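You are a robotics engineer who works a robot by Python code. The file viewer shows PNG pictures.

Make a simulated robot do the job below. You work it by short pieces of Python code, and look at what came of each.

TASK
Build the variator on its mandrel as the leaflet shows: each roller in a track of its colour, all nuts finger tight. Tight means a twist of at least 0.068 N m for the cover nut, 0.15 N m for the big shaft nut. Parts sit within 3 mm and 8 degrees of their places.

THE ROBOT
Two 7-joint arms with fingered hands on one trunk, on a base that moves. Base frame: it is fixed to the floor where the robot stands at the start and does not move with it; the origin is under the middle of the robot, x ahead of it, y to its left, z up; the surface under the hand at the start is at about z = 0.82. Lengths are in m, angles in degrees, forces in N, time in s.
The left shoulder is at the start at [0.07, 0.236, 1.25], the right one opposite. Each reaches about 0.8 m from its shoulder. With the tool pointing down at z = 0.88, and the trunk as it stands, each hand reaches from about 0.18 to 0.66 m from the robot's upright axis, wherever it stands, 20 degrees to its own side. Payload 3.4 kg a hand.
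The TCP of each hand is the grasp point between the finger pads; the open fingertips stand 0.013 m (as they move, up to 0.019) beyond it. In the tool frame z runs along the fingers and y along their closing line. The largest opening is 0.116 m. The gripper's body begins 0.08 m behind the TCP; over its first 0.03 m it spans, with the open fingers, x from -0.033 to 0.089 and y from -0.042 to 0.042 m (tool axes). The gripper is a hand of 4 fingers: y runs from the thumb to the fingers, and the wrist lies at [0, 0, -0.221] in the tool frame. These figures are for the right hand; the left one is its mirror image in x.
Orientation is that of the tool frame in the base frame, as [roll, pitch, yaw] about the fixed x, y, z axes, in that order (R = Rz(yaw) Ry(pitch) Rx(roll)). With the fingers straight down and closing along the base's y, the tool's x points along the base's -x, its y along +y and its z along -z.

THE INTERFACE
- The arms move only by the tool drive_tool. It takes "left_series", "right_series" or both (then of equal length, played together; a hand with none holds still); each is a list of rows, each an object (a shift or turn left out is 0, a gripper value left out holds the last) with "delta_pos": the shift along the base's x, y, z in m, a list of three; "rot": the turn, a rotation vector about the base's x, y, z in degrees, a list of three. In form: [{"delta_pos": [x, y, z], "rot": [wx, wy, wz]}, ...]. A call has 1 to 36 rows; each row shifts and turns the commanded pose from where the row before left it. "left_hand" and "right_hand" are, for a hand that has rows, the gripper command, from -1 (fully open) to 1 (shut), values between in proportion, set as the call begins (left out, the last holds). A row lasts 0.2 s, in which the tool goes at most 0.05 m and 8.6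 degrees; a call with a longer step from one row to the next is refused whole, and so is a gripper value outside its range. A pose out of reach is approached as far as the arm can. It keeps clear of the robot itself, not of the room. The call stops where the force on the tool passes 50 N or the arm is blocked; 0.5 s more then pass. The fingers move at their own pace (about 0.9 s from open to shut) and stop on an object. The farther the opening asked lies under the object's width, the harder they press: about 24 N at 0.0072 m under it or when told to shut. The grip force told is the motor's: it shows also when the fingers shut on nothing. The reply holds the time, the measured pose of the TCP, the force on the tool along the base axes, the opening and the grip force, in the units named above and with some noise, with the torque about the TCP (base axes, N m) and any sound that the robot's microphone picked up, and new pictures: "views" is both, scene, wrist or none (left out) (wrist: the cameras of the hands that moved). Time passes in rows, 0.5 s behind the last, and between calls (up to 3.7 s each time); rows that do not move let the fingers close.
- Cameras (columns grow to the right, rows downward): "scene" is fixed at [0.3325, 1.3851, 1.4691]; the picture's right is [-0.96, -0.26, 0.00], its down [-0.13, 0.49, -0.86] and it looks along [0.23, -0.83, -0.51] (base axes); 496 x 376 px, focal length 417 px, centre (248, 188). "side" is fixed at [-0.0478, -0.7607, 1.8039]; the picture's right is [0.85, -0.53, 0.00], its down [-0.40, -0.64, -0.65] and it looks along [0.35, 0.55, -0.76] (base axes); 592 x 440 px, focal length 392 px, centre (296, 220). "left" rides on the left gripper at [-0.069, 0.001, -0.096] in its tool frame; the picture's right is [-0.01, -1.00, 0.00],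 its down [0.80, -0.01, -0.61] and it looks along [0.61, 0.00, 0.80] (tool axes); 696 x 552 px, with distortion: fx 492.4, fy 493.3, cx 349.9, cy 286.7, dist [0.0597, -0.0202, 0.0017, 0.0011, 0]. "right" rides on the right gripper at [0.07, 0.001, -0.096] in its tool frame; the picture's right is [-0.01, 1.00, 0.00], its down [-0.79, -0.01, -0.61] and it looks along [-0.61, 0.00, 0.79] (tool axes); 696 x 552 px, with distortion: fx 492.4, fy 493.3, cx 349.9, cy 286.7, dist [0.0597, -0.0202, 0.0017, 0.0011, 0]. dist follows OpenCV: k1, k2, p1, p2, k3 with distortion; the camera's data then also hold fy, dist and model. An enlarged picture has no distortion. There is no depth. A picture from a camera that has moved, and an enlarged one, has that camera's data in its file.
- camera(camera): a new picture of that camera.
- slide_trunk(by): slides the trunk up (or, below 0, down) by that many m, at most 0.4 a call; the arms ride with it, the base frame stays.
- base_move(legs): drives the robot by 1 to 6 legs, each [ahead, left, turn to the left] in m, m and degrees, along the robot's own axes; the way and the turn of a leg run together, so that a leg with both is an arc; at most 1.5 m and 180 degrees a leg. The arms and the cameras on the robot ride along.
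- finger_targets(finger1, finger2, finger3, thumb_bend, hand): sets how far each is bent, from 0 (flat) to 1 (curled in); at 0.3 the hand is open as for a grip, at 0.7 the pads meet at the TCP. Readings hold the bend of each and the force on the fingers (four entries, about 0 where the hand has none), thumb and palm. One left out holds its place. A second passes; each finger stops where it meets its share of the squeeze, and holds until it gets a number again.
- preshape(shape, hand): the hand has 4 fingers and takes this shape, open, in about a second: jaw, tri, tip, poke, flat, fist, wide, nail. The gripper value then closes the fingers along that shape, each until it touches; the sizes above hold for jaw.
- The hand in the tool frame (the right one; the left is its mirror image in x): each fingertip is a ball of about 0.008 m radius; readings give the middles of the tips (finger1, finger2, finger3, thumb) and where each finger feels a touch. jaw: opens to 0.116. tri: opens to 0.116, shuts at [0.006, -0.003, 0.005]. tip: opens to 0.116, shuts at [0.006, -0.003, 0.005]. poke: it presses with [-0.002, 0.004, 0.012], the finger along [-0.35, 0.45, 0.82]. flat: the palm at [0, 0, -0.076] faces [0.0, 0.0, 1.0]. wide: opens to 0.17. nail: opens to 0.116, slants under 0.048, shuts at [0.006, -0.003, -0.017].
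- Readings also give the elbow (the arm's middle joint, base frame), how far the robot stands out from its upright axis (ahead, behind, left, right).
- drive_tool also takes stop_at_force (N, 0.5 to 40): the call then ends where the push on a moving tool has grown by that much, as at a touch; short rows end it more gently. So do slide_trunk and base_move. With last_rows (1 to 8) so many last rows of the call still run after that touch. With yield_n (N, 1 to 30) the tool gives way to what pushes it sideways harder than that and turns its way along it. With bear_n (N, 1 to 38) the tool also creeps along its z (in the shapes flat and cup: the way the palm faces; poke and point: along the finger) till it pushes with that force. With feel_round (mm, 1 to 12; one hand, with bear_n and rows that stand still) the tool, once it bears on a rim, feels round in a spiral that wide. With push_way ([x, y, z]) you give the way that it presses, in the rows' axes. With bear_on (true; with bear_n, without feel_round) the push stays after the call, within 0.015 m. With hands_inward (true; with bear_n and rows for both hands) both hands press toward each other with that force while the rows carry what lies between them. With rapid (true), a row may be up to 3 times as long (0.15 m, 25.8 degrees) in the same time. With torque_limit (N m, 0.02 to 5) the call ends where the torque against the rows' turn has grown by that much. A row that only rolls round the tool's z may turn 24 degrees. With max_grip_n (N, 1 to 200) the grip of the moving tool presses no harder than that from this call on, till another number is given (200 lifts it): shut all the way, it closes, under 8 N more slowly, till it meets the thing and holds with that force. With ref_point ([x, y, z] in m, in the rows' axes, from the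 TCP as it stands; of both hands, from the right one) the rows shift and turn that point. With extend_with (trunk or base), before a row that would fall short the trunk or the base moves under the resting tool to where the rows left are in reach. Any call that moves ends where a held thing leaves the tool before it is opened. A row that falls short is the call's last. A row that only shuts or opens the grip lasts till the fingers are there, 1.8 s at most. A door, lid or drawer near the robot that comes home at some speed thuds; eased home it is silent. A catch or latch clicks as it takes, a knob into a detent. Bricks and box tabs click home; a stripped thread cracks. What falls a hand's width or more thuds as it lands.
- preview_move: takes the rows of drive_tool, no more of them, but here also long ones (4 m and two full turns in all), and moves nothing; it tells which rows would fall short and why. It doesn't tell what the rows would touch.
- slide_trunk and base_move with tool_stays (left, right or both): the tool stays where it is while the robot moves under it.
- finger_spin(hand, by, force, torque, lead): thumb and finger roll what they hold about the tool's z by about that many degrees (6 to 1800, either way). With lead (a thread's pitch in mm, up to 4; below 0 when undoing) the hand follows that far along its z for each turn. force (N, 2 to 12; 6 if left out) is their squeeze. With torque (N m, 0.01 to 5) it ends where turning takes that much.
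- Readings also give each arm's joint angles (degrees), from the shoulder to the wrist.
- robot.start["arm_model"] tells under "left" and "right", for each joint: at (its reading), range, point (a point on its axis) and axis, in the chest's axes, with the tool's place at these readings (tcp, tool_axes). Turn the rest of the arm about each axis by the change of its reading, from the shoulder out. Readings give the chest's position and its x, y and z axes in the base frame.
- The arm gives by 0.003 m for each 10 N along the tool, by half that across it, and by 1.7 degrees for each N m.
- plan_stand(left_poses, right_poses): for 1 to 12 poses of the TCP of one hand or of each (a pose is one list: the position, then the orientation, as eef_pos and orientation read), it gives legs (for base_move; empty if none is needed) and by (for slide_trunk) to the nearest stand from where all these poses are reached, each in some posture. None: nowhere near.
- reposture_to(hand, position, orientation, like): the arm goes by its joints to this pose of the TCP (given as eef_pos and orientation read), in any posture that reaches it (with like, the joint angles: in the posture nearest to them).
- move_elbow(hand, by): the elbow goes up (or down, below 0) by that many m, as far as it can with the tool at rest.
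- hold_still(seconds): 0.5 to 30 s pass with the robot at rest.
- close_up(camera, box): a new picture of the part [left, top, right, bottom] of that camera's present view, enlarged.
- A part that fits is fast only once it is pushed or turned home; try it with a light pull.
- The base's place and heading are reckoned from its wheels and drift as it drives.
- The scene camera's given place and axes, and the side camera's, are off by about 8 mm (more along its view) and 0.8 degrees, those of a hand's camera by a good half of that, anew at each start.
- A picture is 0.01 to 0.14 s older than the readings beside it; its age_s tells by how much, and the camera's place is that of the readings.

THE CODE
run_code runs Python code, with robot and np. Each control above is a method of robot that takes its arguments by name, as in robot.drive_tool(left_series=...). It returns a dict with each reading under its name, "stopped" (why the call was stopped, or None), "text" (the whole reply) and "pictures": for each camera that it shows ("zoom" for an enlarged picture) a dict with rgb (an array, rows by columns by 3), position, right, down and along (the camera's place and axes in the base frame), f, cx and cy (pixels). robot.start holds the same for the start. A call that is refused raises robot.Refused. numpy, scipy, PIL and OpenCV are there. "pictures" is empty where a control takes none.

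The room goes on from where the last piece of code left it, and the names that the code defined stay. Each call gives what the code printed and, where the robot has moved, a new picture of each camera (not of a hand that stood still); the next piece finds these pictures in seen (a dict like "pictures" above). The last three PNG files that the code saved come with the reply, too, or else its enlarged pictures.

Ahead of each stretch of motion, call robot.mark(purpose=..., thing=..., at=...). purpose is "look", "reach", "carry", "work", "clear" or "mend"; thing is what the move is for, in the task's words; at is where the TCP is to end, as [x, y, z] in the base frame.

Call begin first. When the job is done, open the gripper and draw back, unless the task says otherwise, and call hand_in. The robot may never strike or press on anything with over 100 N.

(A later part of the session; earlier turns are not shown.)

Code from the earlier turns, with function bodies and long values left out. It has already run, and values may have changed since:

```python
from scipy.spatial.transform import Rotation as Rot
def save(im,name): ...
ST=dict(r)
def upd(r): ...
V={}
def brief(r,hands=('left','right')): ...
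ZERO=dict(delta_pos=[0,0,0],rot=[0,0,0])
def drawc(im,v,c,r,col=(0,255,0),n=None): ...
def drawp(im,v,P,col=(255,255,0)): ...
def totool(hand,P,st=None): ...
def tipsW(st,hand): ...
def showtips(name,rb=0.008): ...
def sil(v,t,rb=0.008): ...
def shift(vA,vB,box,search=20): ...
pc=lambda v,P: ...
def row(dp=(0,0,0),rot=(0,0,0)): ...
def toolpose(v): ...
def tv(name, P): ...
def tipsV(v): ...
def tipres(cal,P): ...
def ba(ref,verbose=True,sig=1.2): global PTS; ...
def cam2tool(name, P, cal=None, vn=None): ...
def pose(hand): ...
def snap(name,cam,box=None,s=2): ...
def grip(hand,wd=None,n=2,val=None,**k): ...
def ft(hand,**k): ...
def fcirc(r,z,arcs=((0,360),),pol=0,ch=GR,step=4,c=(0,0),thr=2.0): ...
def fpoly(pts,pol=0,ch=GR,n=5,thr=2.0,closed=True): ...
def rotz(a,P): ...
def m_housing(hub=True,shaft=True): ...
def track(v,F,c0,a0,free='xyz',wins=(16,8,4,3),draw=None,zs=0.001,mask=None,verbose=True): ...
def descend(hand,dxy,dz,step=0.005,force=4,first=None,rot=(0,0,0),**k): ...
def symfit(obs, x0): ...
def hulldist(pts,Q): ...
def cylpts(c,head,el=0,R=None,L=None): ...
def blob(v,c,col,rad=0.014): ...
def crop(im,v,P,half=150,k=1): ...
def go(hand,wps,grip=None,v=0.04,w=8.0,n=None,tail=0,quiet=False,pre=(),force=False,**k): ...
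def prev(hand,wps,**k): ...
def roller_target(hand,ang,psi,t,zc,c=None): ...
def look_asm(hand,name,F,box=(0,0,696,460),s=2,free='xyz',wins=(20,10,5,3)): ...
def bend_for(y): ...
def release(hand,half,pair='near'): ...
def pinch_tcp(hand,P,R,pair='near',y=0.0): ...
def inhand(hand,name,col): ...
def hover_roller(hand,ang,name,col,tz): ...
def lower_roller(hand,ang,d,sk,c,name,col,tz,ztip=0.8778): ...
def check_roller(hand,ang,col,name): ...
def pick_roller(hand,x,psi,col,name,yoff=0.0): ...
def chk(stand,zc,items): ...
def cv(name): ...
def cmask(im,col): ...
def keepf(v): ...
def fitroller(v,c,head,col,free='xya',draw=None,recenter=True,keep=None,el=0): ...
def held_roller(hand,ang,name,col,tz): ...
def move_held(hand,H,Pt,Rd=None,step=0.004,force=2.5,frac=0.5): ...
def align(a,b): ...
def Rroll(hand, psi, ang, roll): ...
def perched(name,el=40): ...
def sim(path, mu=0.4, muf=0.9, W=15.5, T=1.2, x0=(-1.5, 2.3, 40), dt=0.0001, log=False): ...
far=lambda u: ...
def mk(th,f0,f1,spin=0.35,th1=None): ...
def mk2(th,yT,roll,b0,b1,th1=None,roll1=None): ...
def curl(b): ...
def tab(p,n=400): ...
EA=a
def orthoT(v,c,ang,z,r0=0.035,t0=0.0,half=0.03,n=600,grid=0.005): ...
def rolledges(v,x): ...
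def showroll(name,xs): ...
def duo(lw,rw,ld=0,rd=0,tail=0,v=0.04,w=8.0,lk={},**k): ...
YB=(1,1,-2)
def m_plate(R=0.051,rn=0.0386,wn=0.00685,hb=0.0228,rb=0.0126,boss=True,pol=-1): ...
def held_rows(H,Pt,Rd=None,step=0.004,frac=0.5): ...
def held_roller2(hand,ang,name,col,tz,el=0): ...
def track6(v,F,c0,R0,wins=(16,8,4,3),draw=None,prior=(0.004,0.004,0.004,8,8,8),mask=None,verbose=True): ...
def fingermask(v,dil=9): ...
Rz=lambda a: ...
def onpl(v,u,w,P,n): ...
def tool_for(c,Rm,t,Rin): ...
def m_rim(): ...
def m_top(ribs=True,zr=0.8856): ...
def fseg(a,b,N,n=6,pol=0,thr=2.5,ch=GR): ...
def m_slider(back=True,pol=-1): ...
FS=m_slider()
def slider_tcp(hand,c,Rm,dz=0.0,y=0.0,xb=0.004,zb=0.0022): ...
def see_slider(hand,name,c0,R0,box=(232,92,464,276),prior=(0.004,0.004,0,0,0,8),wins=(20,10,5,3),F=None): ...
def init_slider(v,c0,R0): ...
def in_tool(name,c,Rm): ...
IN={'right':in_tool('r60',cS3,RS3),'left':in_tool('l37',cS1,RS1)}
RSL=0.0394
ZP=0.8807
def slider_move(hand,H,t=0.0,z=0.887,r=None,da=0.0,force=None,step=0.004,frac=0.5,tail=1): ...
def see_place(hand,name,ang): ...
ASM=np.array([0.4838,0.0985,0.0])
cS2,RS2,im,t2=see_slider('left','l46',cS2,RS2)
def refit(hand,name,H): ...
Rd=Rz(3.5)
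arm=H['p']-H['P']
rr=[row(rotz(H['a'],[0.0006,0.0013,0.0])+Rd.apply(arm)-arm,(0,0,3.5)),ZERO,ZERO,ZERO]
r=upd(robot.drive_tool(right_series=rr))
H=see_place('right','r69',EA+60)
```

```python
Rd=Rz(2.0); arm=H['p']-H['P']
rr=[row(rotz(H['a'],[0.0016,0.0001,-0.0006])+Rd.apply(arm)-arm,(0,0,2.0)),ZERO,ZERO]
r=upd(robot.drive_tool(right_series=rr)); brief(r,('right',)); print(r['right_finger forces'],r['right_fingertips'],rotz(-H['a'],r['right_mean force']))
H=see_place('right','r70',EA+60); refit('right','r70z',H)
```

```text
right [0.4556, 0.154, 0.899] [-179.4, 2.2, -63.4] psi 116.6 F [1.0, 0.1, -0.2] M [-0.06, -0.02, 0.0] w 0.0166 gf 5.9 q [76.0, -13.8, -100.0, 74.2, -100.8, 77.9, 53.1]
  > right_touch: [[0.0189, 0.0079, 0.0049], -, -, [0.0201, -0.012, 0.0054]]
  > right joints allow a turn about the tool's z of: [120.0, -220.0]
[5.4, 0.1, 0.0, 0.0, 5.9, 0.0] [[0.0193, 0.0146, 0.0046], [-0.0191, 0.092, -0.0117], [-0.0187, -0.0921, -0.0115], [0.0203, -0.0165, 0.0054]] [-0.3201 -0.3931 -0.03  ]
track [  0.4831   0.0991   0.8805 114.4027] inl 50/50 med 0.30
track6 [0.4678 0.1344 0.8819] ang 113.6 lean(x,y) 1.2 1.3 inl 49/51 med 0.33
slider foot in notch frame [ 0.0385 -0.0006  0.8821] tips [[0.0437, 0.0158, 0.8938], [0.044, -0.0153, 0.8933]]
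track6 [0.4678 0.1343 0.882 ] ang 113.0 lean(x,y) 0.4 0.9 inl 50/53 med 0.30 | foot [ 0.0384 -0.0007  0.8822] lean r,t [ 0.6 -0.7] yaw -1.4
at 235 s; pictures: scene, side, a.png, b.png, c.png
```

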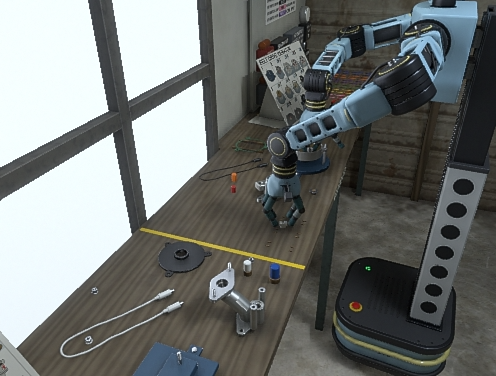

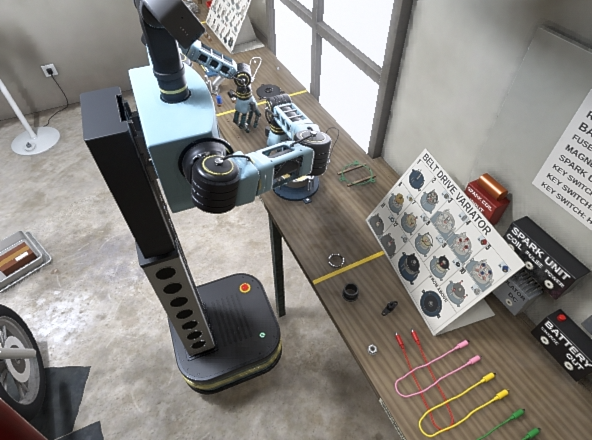

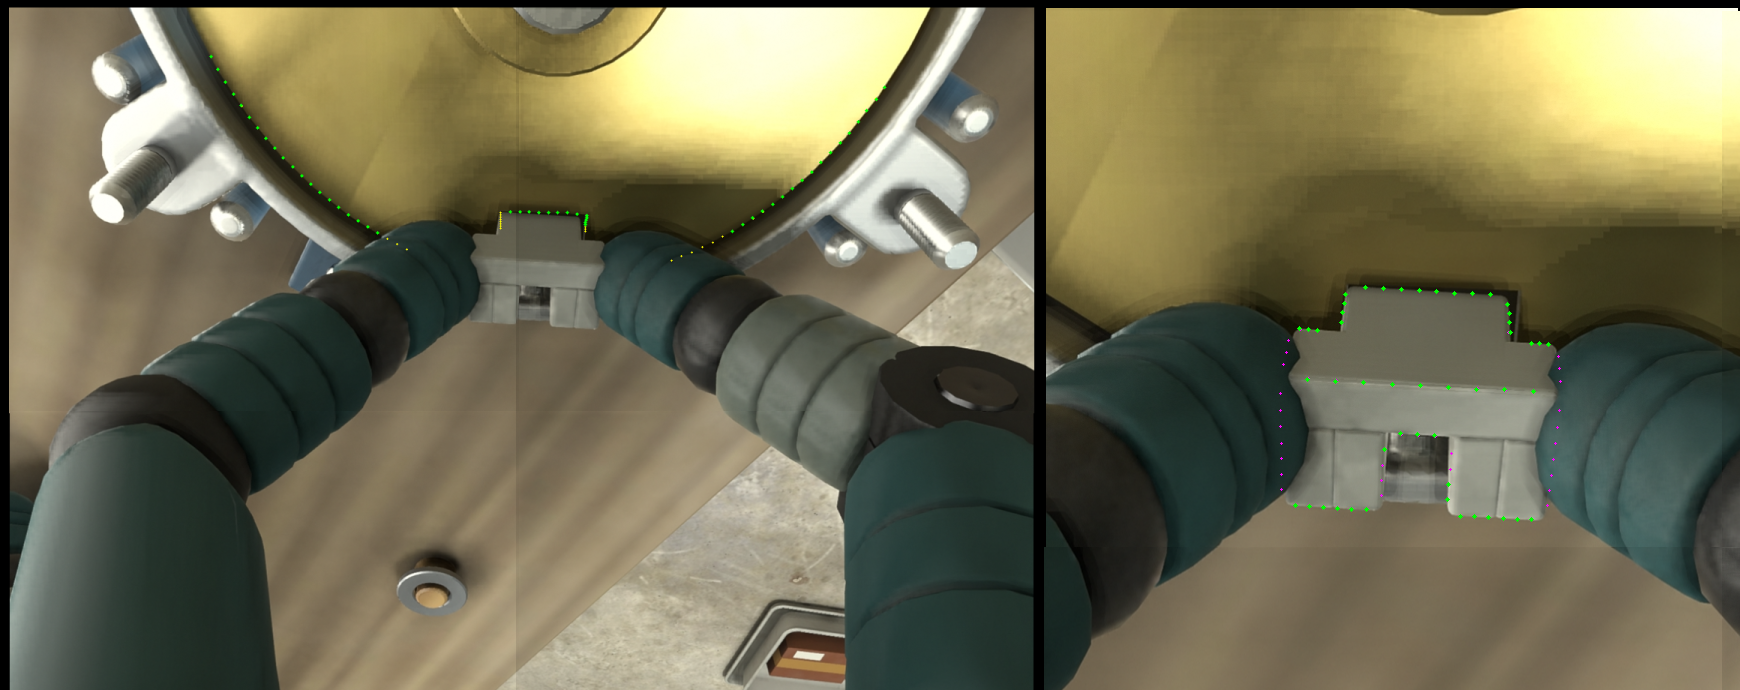

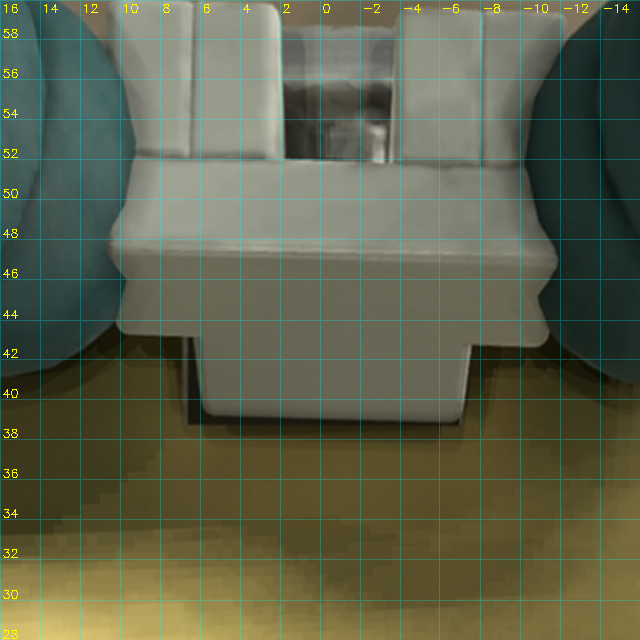

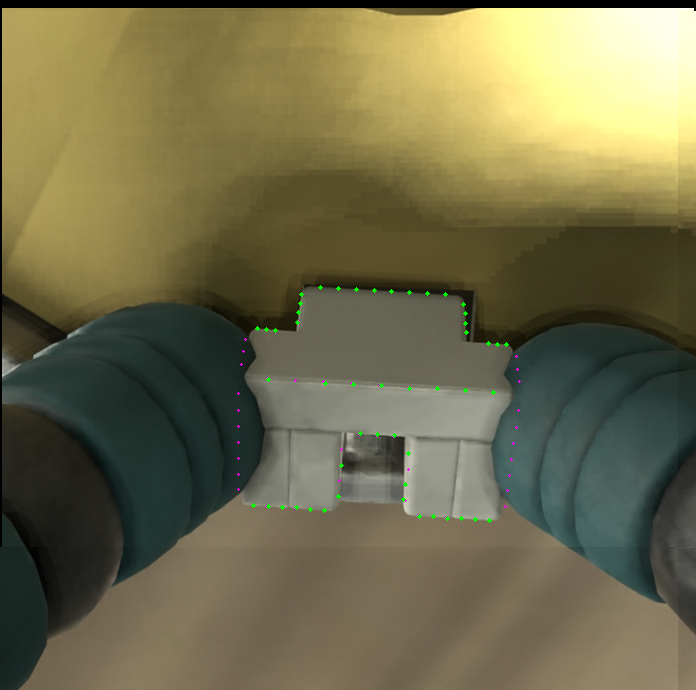

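```python
import inspect
H=see_place('right','r60',114.4); refit('right','r60z',H); print(H['c'],H['a'],RSL)
brief(ST)
```

```text
track [  0.4831   0.0991   0.8805 114.4218] inl 51/52 med 0.25
track6 [0.4678 0.1343 0.8819] ang 113.7 lean(x,y) 1.3 1.4 inl 48/50 med 0.34
slider foot in notch frame [ 0.0384 -0.0006  0.8821] tips [[0.0438, 0.0158, 0.8938], [0.044, -0.0154, 0.8933]]
track6 [0.4678 0.1343 0.882 ] ang 113.0 lean(x,y) 0.4 0.8 inl 50/53 med 0.33 | foot [ 0.0384 -0.0007  0.8822] lean r,t [ 0.6 -0.7] yaw -1.4
[ 0.4831  0.0991 -0.0002] 114.42184380055474 0.0394
left [0.491, 0.4725, 0.8376] [-180.0, -0.1, -72.2] psi -72.2 F [-0.2, -0.7, 0.5] M [-0.02, 0.0, -0.02] w 0.0265 gf 0.1 q [70.4, 94.1, -105.7, 105.1, -99.1, 55.6, 41.6]
right [0.4556, 0.154, 0.899] [-179.4, 2.2, -63.4] psi 116.6 F [1.0, 0.1, -0.2] M [-0.06, -0.02, 0.0] w 0.0166 gf 5.9 q [76.0, -13.8, -100.0, 74.2, -100.8, 77.9, 53.1]
  > right_touch: [[0.0189, 0.0079, 0.0049], -, -, [0.0201, -0.012, 0.0054]]
  > right joints allow a turn about the tool's z of: [120.0, -220.0]
at 235 s; pictures: a.png, b.png, c.png
```

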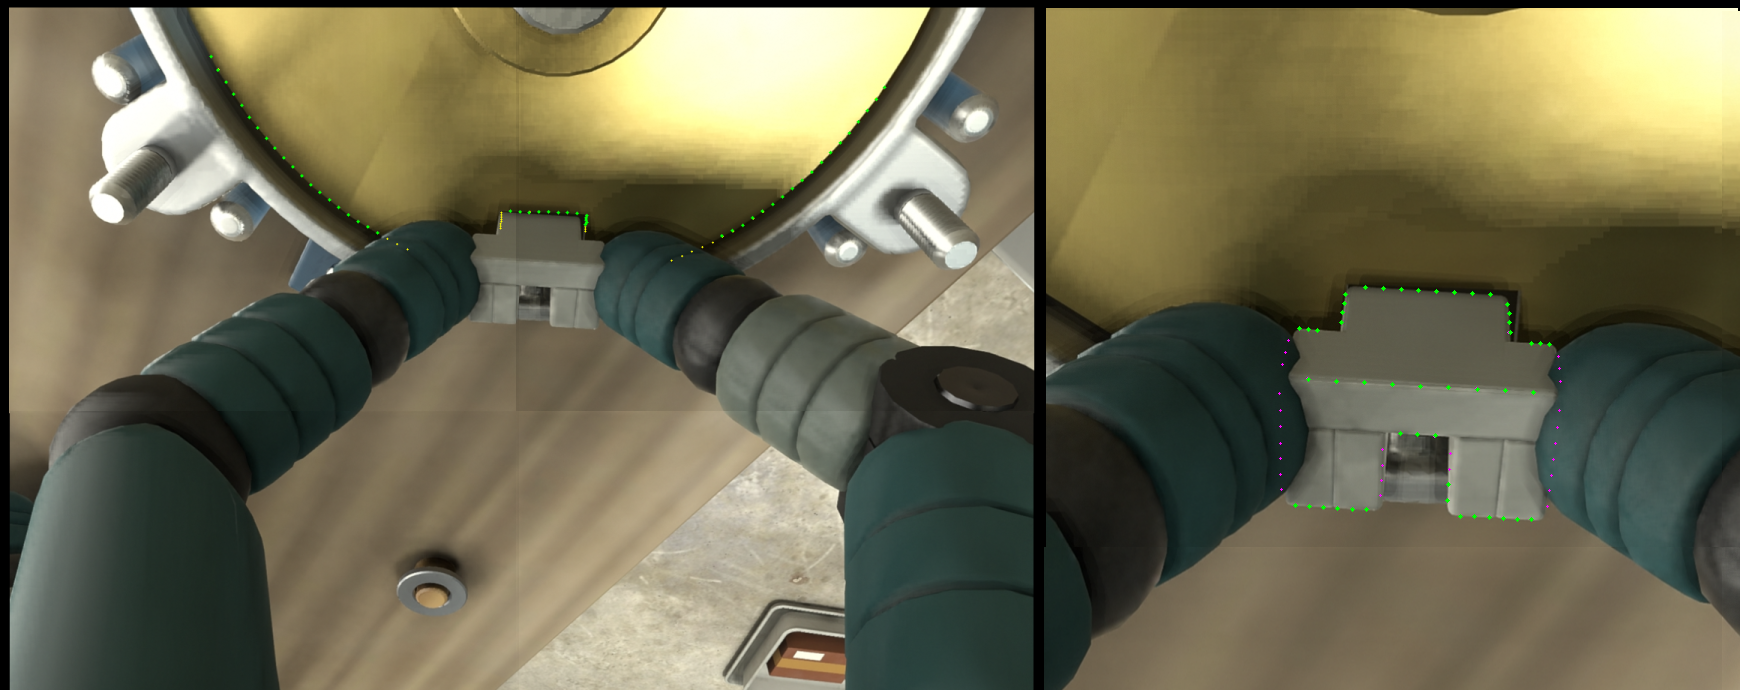

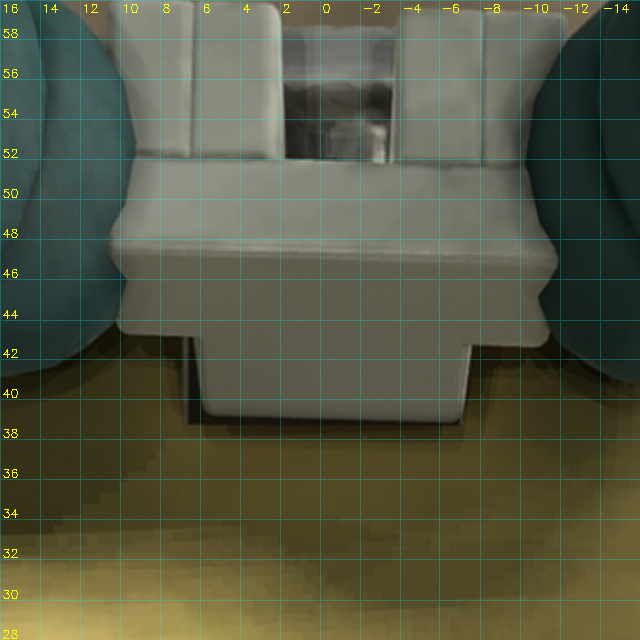

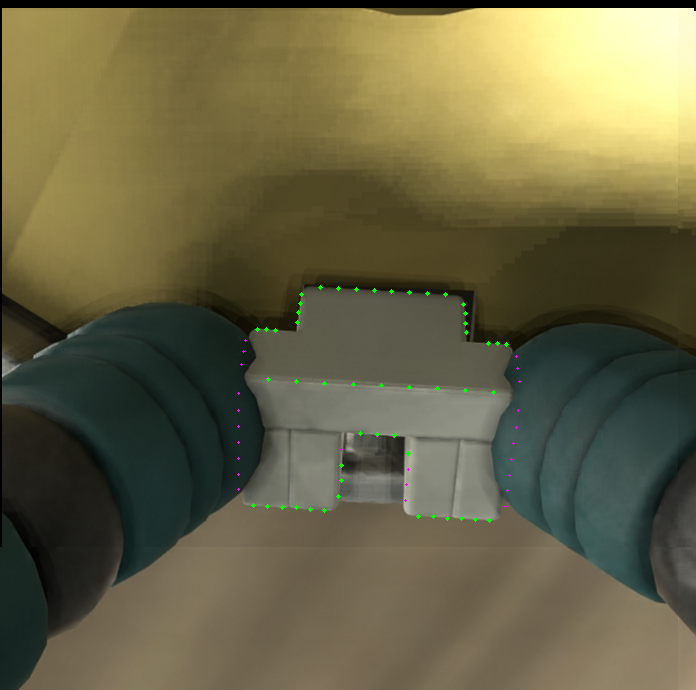

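```python
robot.mark(purpose='carry',thing='white slider 3',at=[0.455,0.154,0.896])
d=rotz(H['a'],[0.0009,0.0007,0.0])
rr=[row(d,(0,0,1.0)),ZERO,row((0,0,-0.0012)),row((0,0,-0.0012)),row((0,0,-0.0012)),ZERO]
q=upd(robot.drive_tool(right_series=rr,stop_at_force=4)); brief(q,('right',)); print(q['right_finger forces'],q['right_fingertips'])
H=see_place('right','r61',114.4); refit('right','r61z',H)
```

```text
STOPPED: stopped in row 6 (right hand): the force on the tool changed by as much as was asked; the commanded pose now lies on the row's line, as far along as the tool got
right [0.4559, 0.1538, 0.8985] [-178.9, 1.9, -62.4] psi 117.6 F [0.2, -2.3, 0.9] M [-0.01, -0.07, -0.01] w 0.0174 gf 5.0 q [76.1, -13.8, -100.2, 74.4, -101.1, 77.6, 52.5]
  > right_touch: [[0.0183, 0.0099, 0.0039], -, -, [0.0167, -0.0128, 0.0077]]
  > right joints allow a turn about the tool's z of: [120.0, -220.0]
  > stopped in row 6 (right hand): the force on the tool changed by as much as was asked; the commanded pose now lies on the row's line, as far along as the tool got
[3.6, 0.1, 0.0, 0.0, 5.5, 0.0] [[0.0186, 0.0161, 0.0041], [-0.0191, 0.092, -0.0117], [-0.0187, -0.0921, -0.0115], [0.0189, -0.0158, 0.0058]]
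track [  0.4839   0.0992   0.8803 113.3816] inl 53/58 med 0.39
track6 [0.4675 0.1351 0.8806] ang 108.4 lean(x,y) 5.8 -2.1 inl 48/53 med 0.40
slider foot in notch frame [0.0394 0.0008 0.881 ] tips [[0.0442, 0.0179, 0.8933], [0.0463, -0.014, 0.8922]]
track6 [0.4674 0.1352 0.8804] ang 108.3 lean(x,y) 5.7 -2.0 inl 49/54 med 0.34 | foot [0.0395 0.0008 0.8808] lean r,t [-4.1 -4.4] yaw -5.1
at 237 s; pictures: scene, side, a.png, b.png, c.png
```

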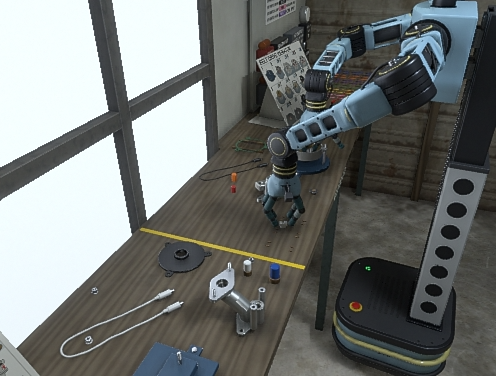

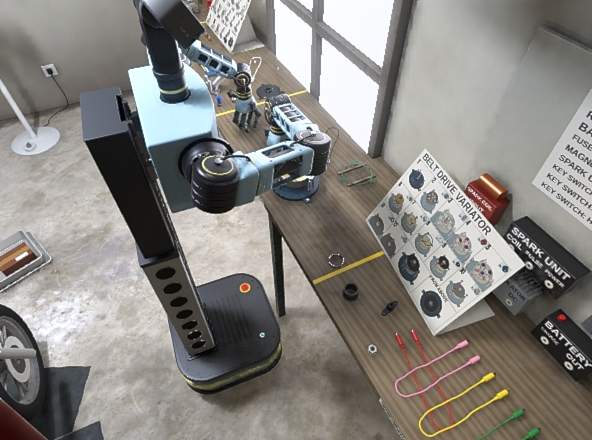

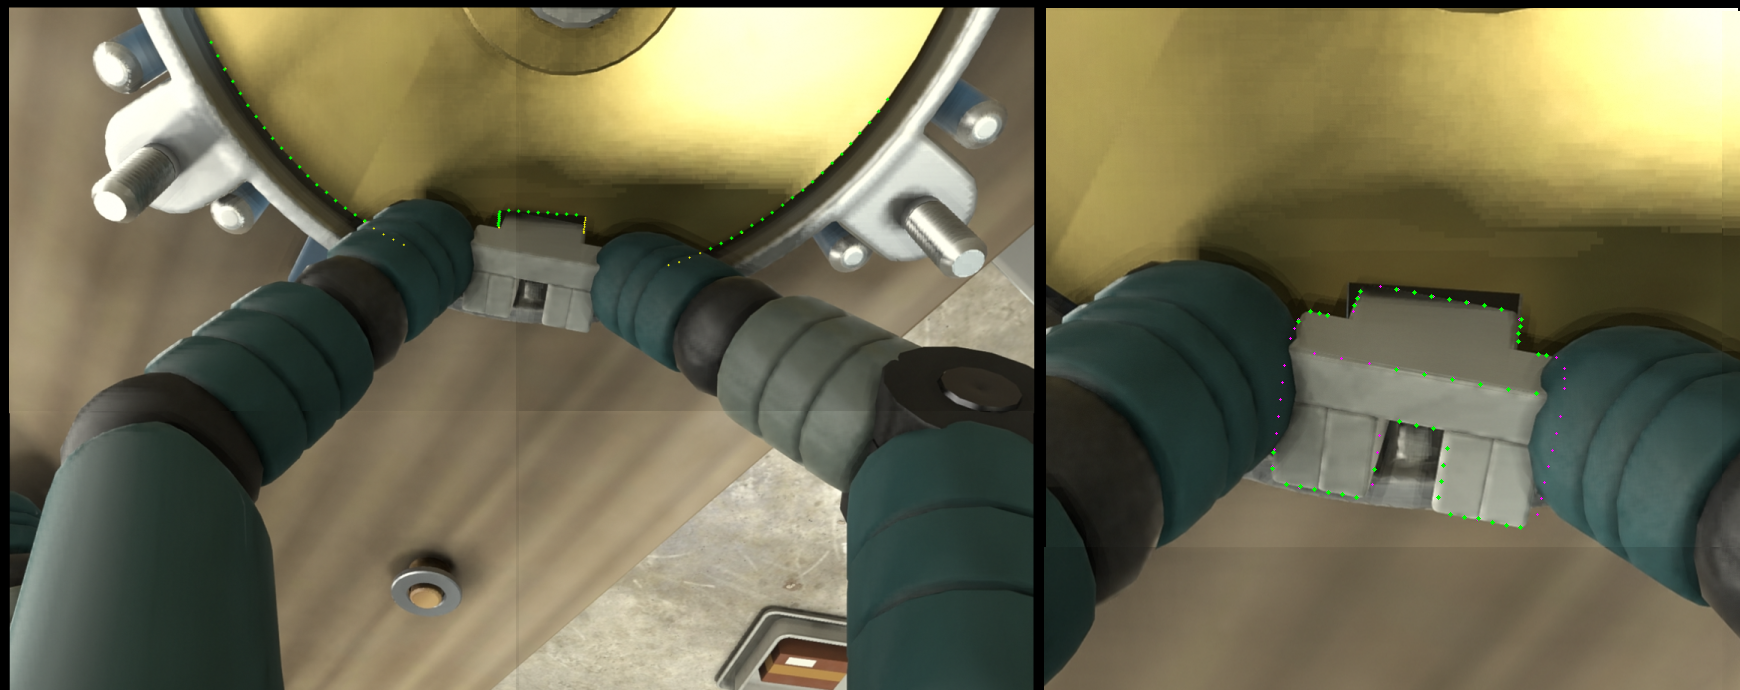

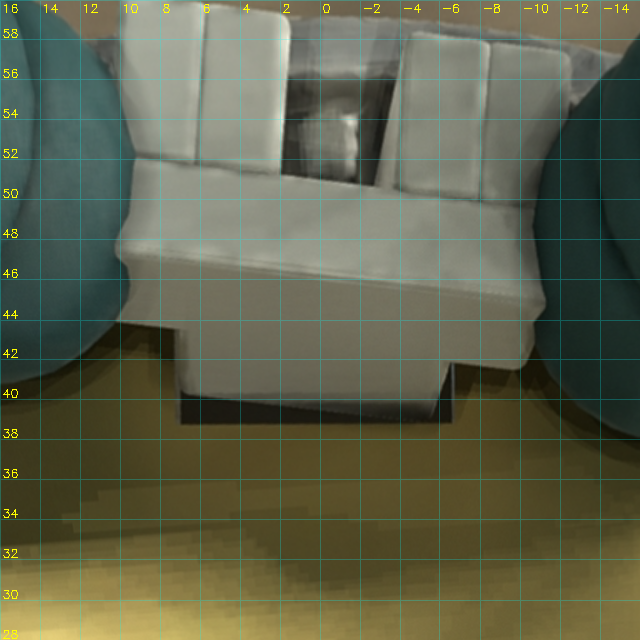

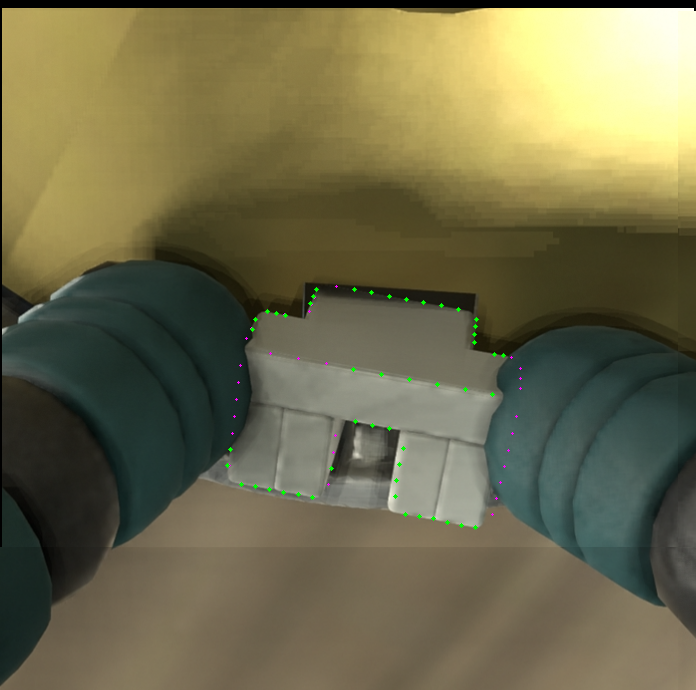

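```python
robot.mark(purpose='carry',thing='white slider 3',at=[0.4565,0.1535,0.897])
d=rotz(H['a'],[-0.0005,-0.0009,0.0])
rr=[row(d),row((0,0,-0.001)),row((0,0,-0.001)),ZERO]
q=upd(robot.drive_tool(right_series=rr,stop_at_force=5)); brief(q,('right',)); print(q['right_finger forces'],q['right_fingertips'])
H=see_place('right','r62',113.8); refit('right','r62z',H)
```

```text
right [0.4587, 0.1541, 0.8959] [-178.9, 2.0, -62.4] psi 117.6 F [3.0, -0.1, 2.2] M [-0.01, -0.02, -0.04] w 0.0171 gf 5.9 q [75.9, -13.9, -100.3, 73.9, -101.2, 77.4, 52.1]
  > right_touch: [[0.0183, 0.0129, 0.0036], -, -, [0.0139, -0.0069, 0.0034]]
  > right joints allow a turn about the tool's z of: [120.0, -220.0]
[4.4, 0.0, 0.0, 0.0, 7.0, 0.0] [[0.0186, 0.0194, 0.0048], [-0.0191, 0.092, -0.0117], [-0.0187, -0.0921, -0.0115], [0.0143, -0.0118, 0.0014]]
track [  0.4839   0.0995   0.8801 113.6289] inl 50/59 med 0.29
track6 [0.4702 0.1347 0.8785] ang 108.5 lean(x,y) 5.8 -2.1 inl 2/2 med 0.01
slider foot in notch frame [ 0.0377 -0.0015  0.879 ] tips [[0.0426, 0.0189, 0.8908], [0.049, -0.0119, 0.8949]]
track6 [0.4684 0.134  0.8785] ang 114.3 lean(x,y) 7.5 0.5 inl 9/9 med 0.17 | foot [0.0378 0.0003 0.879 ] lean r,t [-2.6 -7.1] yaw 0.7
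at 238 s; pictures: scene, side, a.png, b.png, c.png
```

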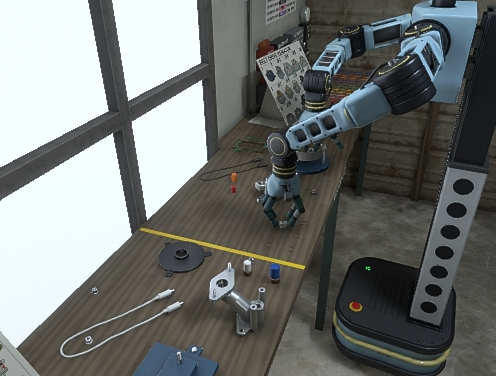

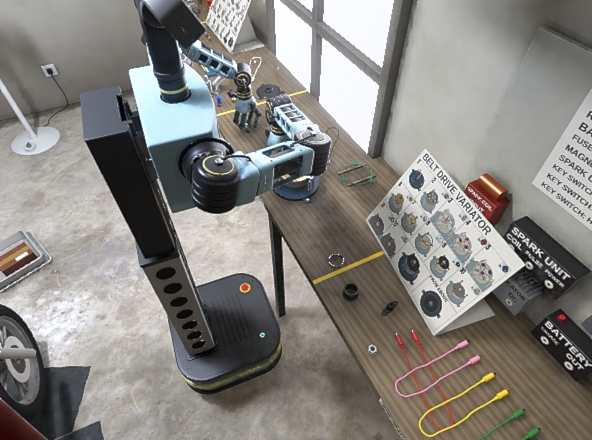

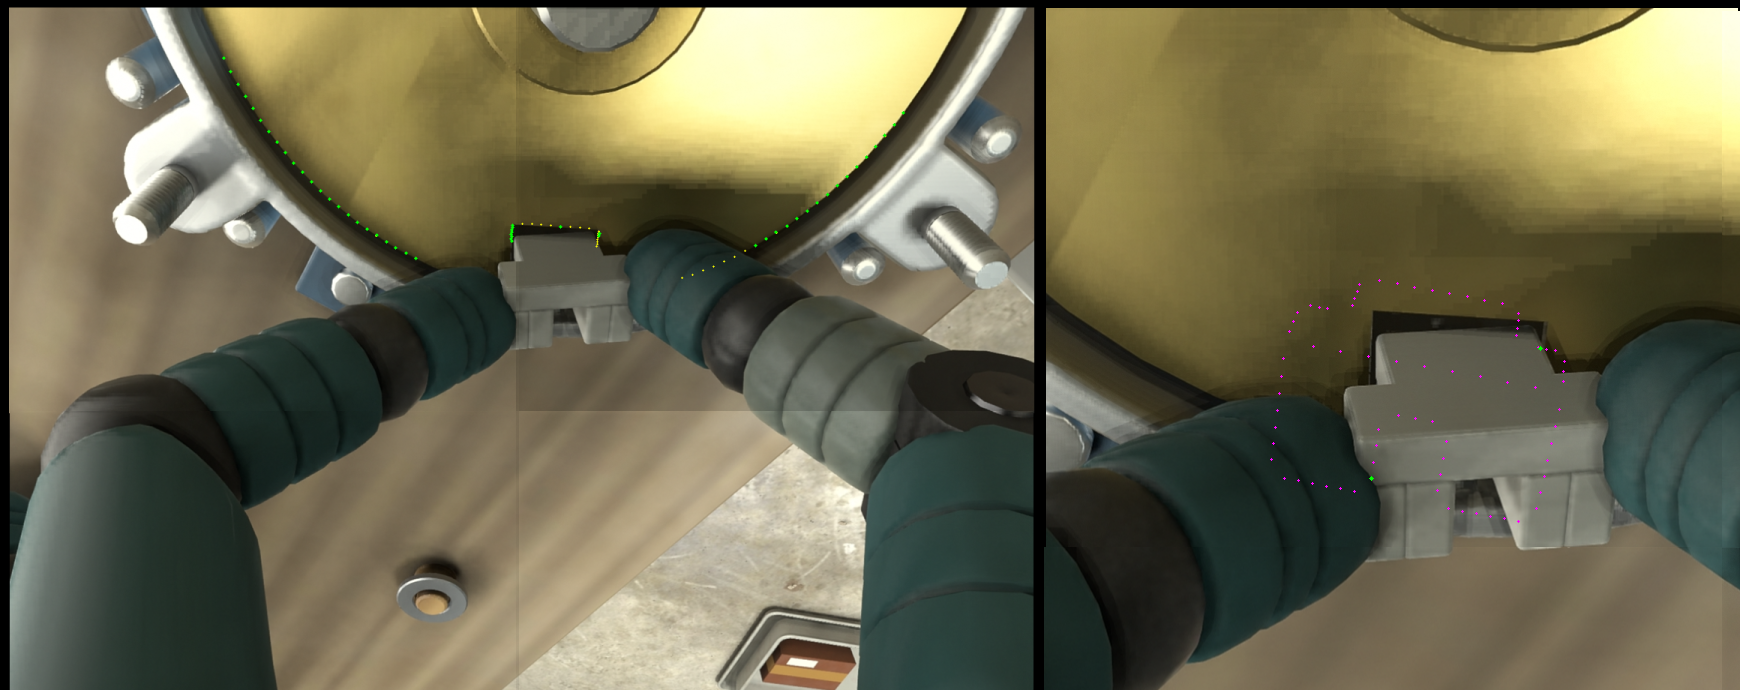

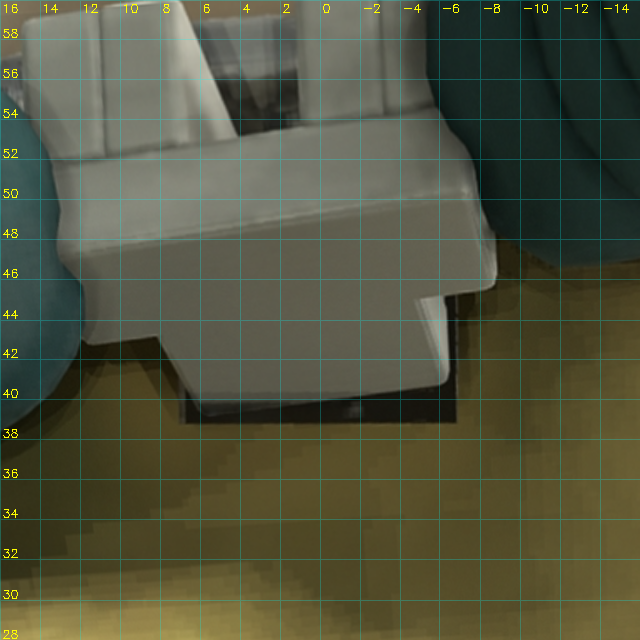

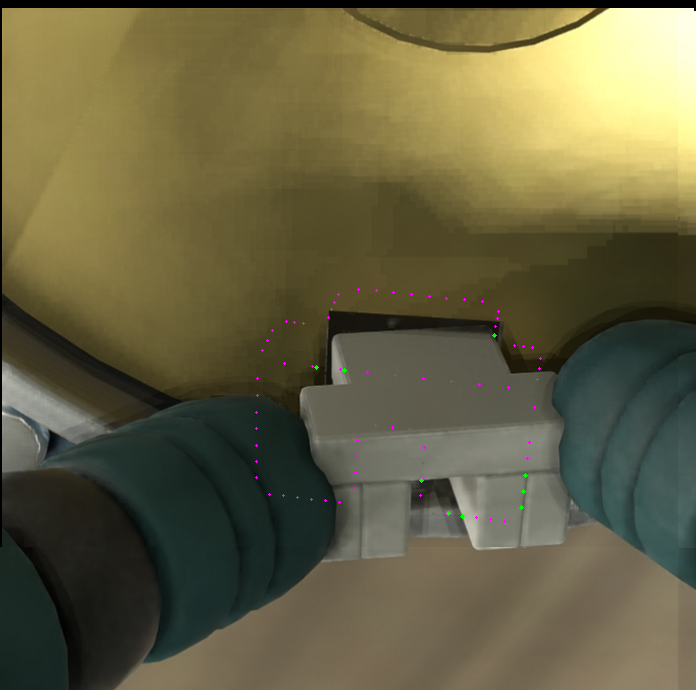

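```python
import io,contextlib
v=cv('r62z'); best=None
for lt in (6,10,14,18):
  for ya in (0,4,8):
    for lr in (-4,0,4):
        R0=Rz(H['a'])*Rot.from_euler('xyz',[-lt,lr,ya],degrees=True); im=v['rgb'].copy(); s=io.StringIO()
        with contextlib.redirect_stdout(s): cs,Rs=track6(v,FS,H['c']+rotz(H['a'],[0.0395,0.0,0.8812]),R0,prior=(0.003,0.003,0.002,6,6,6),wins=(16,8,3),draw=im,mask=fingermask(v,5))
        n=int(s.getvalue().split('inl ')[1].split('/')[0])
        if best is None or n>best[0]: best=(n,cs,Rs,im,s.getvalue())
n,cs,Rs,im,txt=best; zz=rotz(-H['a'],Rs.apply([0,0,1.])); xx=rotz(-H['a'],Rs.apply([1.,0,0]))
print(txt.strip(),'| foot',rotz(-H['a'],cs-H['c']).round(4),'lean r,t',np.degrees(zz[:2]).round(1),'yaw %.1f'%np.degrees(np.arctan2(xx[1],xx[0]))); save(im,'c.png')
for P in ([0,0.00635,0],[0,-0.00635,0],[0.0106,0.00635,0],[0.0106,-0.00635,0],[0.0106,0.0025,0],[0.0106,-0.0025,0]): print(P,rotz(-H['a'],cs+Rs.apply(P)-H['c']).round(4))
print(ST['right_bend'])
```

```text
track6 [0.4681 0.1363 0.8801] ang 116.7 lean(x,y) -9.3 -2.3 inl 48/53 med 0.30 | foot [ 0.04   -0.0003  0.8807] lean r,t [1.6 9.4] yaw 3.1
[0, 0.00635, 0] [0.0396 0.006  0.8796]
[0, -0.00635, 0] [ 0.0403 -0.0065  0.8817]
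[0.0106, 0.00635, 0] [0.0502 0.0066 0.8792]
[0.0106, -0.00635, 0] [ 0.0509 -0.006   0.8813]
[0.0106, 0.0025, 0] [0.0504 0.0028 0.8799]
[0.0106, -0.0025, 0] [ 0.0507 -0.0022  0.8807]
[0.62, 0.0, 0.0, 0.64]
at 238 s; pictures: c.png
```

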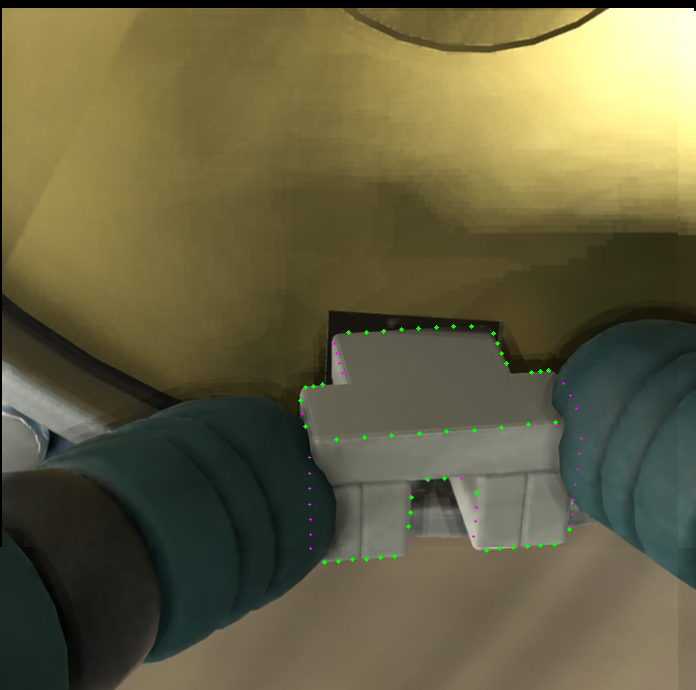

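```python
robot.mark(purpose='clear',thing='white slider 3',at=[0.458,0.154,0.896])
r=ft('right',finger1=0.615,thumb_bend=0.615)
snap('r63z','right',[232,46,464,276],s=3); v=cv('r63z'); save(v['rgb'],'a.png')
print(rotz(-H['a'],tipsV(V['r63z'])-H['c'])[[0,3]].round(4))
```

```text
right [0.4578, 0.1556, 0.8979] [-178.8, 2.0, -62.4] psi 117.6 F [2.6, -0.4, 3.3] M [-0.04, -0.06, 0.01] w 0.0311 gf 2.2 q [76.0, -13.9, -100.3, 74.0, -101.2, 77.4, 52.1]
  > right_touch: [[0.0144, 0.0283, 0.0104], -, -, [0.0178, -0.0246, 0.0126]]
[[0.0189, 0.0221, 0.0058], [-0.0191, 0.092, -0.0117], [-0.0187, -0.0921, -0.0115], [0.0153, -0.0235, 0.0021]] [1.7, 0.1, 0.0, 0.0, 2.6, 0.1] [0.6, 0.0, 0.0, 0.56]
[[ 0.0439  0.0213  0.891 ]
 [ 0.0506 -0.0239  0.8957]]
at 239 s; pictures: scene, right, side, a.png
```

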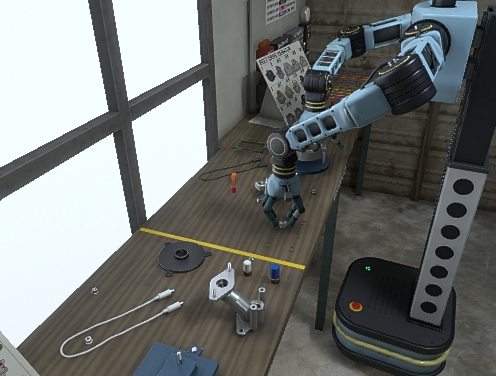

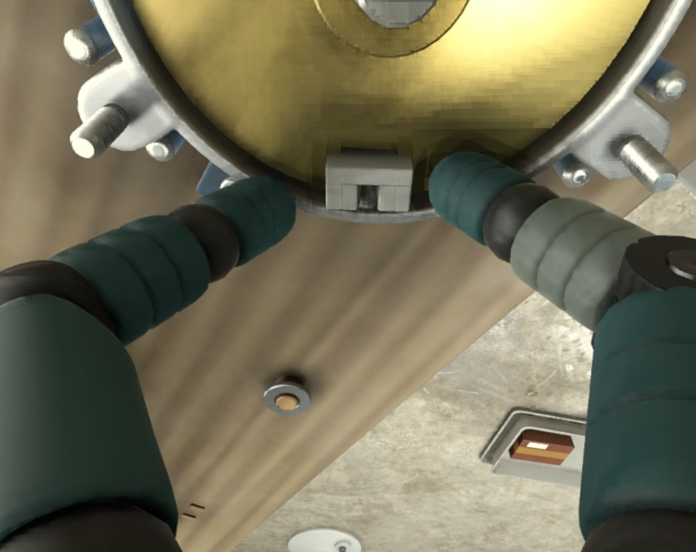

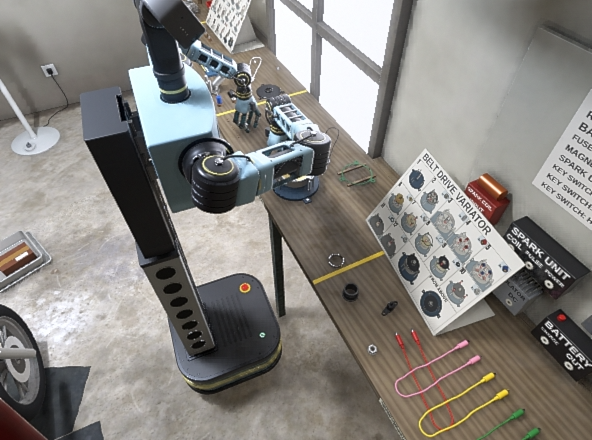

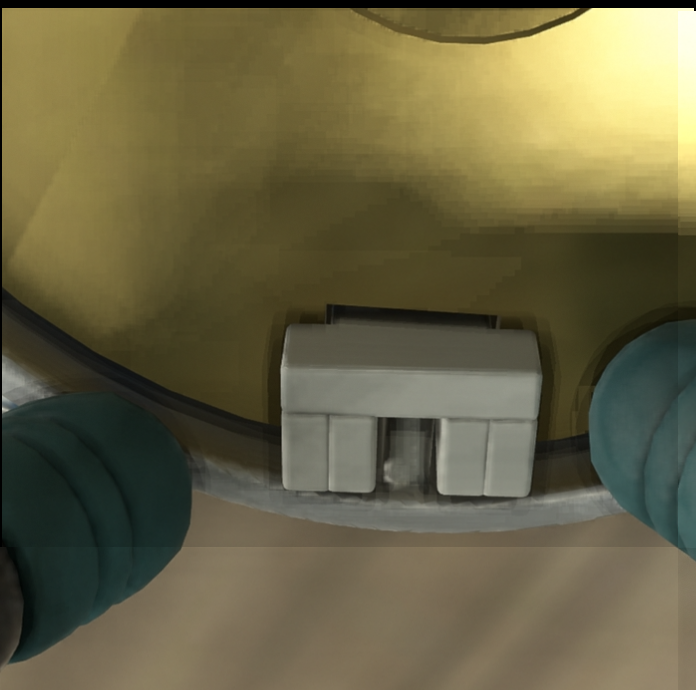

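```python
def fit_seated(name,cA,a,z0=0.8725):
    v=cv(name); best=None
    for dr in (0.0385,0.040,0.0415):
      for dz in (-0.002,0,0.002):
        R0=Rz(a); im=v['rgb'].copy(); s=io.StringIO()
        with contextlib.redirect_stdout(s): cs,Rs=track6(v,FS,cA+rotz(a,[dr,0.0,z0+dz]),R0,prior=(0.003,0.003,0.003,3,3,4),wins=(16,8,3),draw=im,mask=fingermask(v,5))
        n=int(s.getvalue().split('inl ')[1].split('/')[0])
        if best is None or n>best[0]: best=(n,cs,Rs,im,s.getvalue())
    n,cs,Rs,im,txt=best; zz=rotz(-a,Rs.apply([0,0,1.])); xx=rotz(-a,Rs.apply([1.,0,0]))
    print(txt.strip(),'| foot',rotz(-a,cs-cA).round(4),'lean r,t',np.degrees(zz[:2]).round(1),'yaw %.1f'%np.degrees(np.arctan2(xx[1],xx[0]))); return im
save(fit_seated('r63z',H['c'],H['a']),'a.png')
c,Rm,im,t=see_slider('left','l63',cS2,Rz(-72)); save(im,'b.png'); print(c, ST['left_fingertips'], ST['left_bend'])
```

```text
track6 [0.4676 0.1385 0.8722] ang 116.1 lean(x,y) -0.6 -1.0 inl 50/61 med 0.40 | foot [ 0.0422 -0.0007  0.8728] lean r,t [-0.7  0.9] yaw 2.4
track6 [0.4851 0.4929 0.8205] ang -72.1 lean(x,y) 0.0 0.0 inl 57/68 med 0.54
pinch point in tool [-18.3   0.4   4. ] tips mid [-18.2  -0.3   4.9] skew 0.3
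[0.4851 0.4929 0.8205] [[-0.0188, 0.0206, 0.0048], [0.0194, 0.0221, 0.0049], [0.0193, -0.0212, 0.0052], [-0.0176, -0.0213, 0.0049]] [0.61, 0.61, 0.61, 0.61]
at 239 s; pictures: a.png, b.png
```

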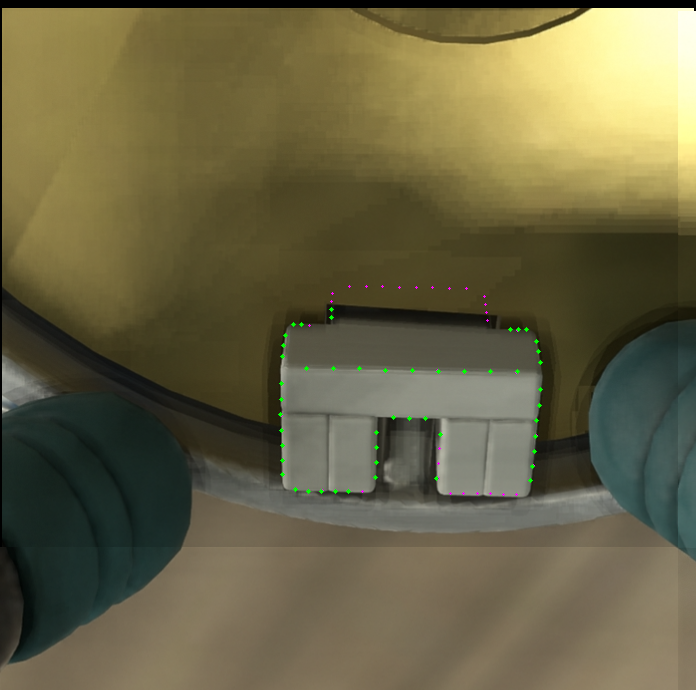

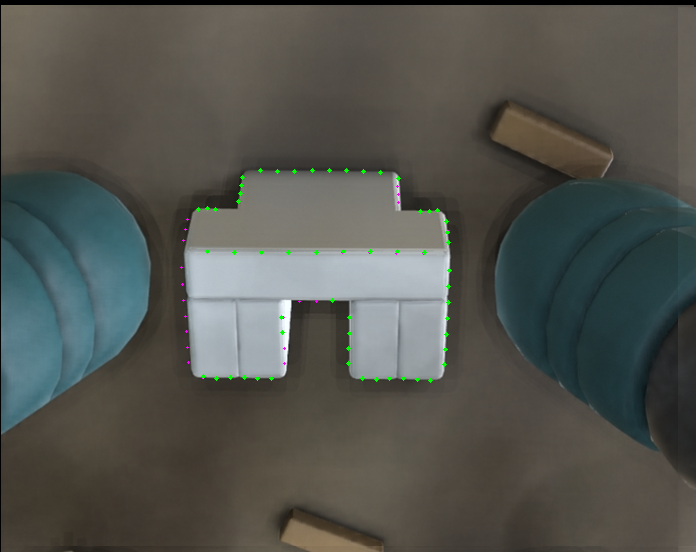

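```python
def see_plate(hand,name,ang):
    snap(name,hand,[0,0,696,460],s=2); v=cv(name); iw=v['rgb'].copy(); mk=fingermask(v,15)
    Fp=[fcirc(0.051,0,arcs=[(-70,-25),(25,70)],pol=-1,ch=YB,step=2,thr=6),fpoly([[0.042,0.00685,0],[0.0386,0.00685,0],[0.0386,-0.00685,0],[0.042,-0.00685,0]],pol=1,ch=YB,n=8,closed=False,thr=6)]
    Fp[1]['N']=np.array([[0,1,0]]*8+[[-1,0,0]]*8+[[0,-1,0]]*8,float)
    c,a=track(v,Fp,ASM+[0,0,ZP],ang,free='xyza',wins=(24,12,5,3),draw=iw,mask=mk,zs=0.0005); return c-[0,0,ZP],a,iw
c,a,iw=see_plate('right','r63',114); save(iw,'a.png'); fit_seated('r63z',c,a)
v=cv('r63z'); save(np.hstack([orthoT(v,c,a,z,r0=0.046,half=0.014,n=560,grid=0.002) for z in (ZP,0.8856,0.8886)]),'b.png')
```

```text
track [  0.4835   0.1014   0.8805 113.4575] inl 51/51 med 0.40
track6 [0.4676 0.1384 0.8722] ang 116.0 lean(x,y) -0.7 -0.9 inl 50/61 med 0.41 | foot [ 0.0403 -0.0002  0.8724] lean r,t [-0.5  1. ] yaw 2.5
at 239 s; pictures: a.png, b.png
```

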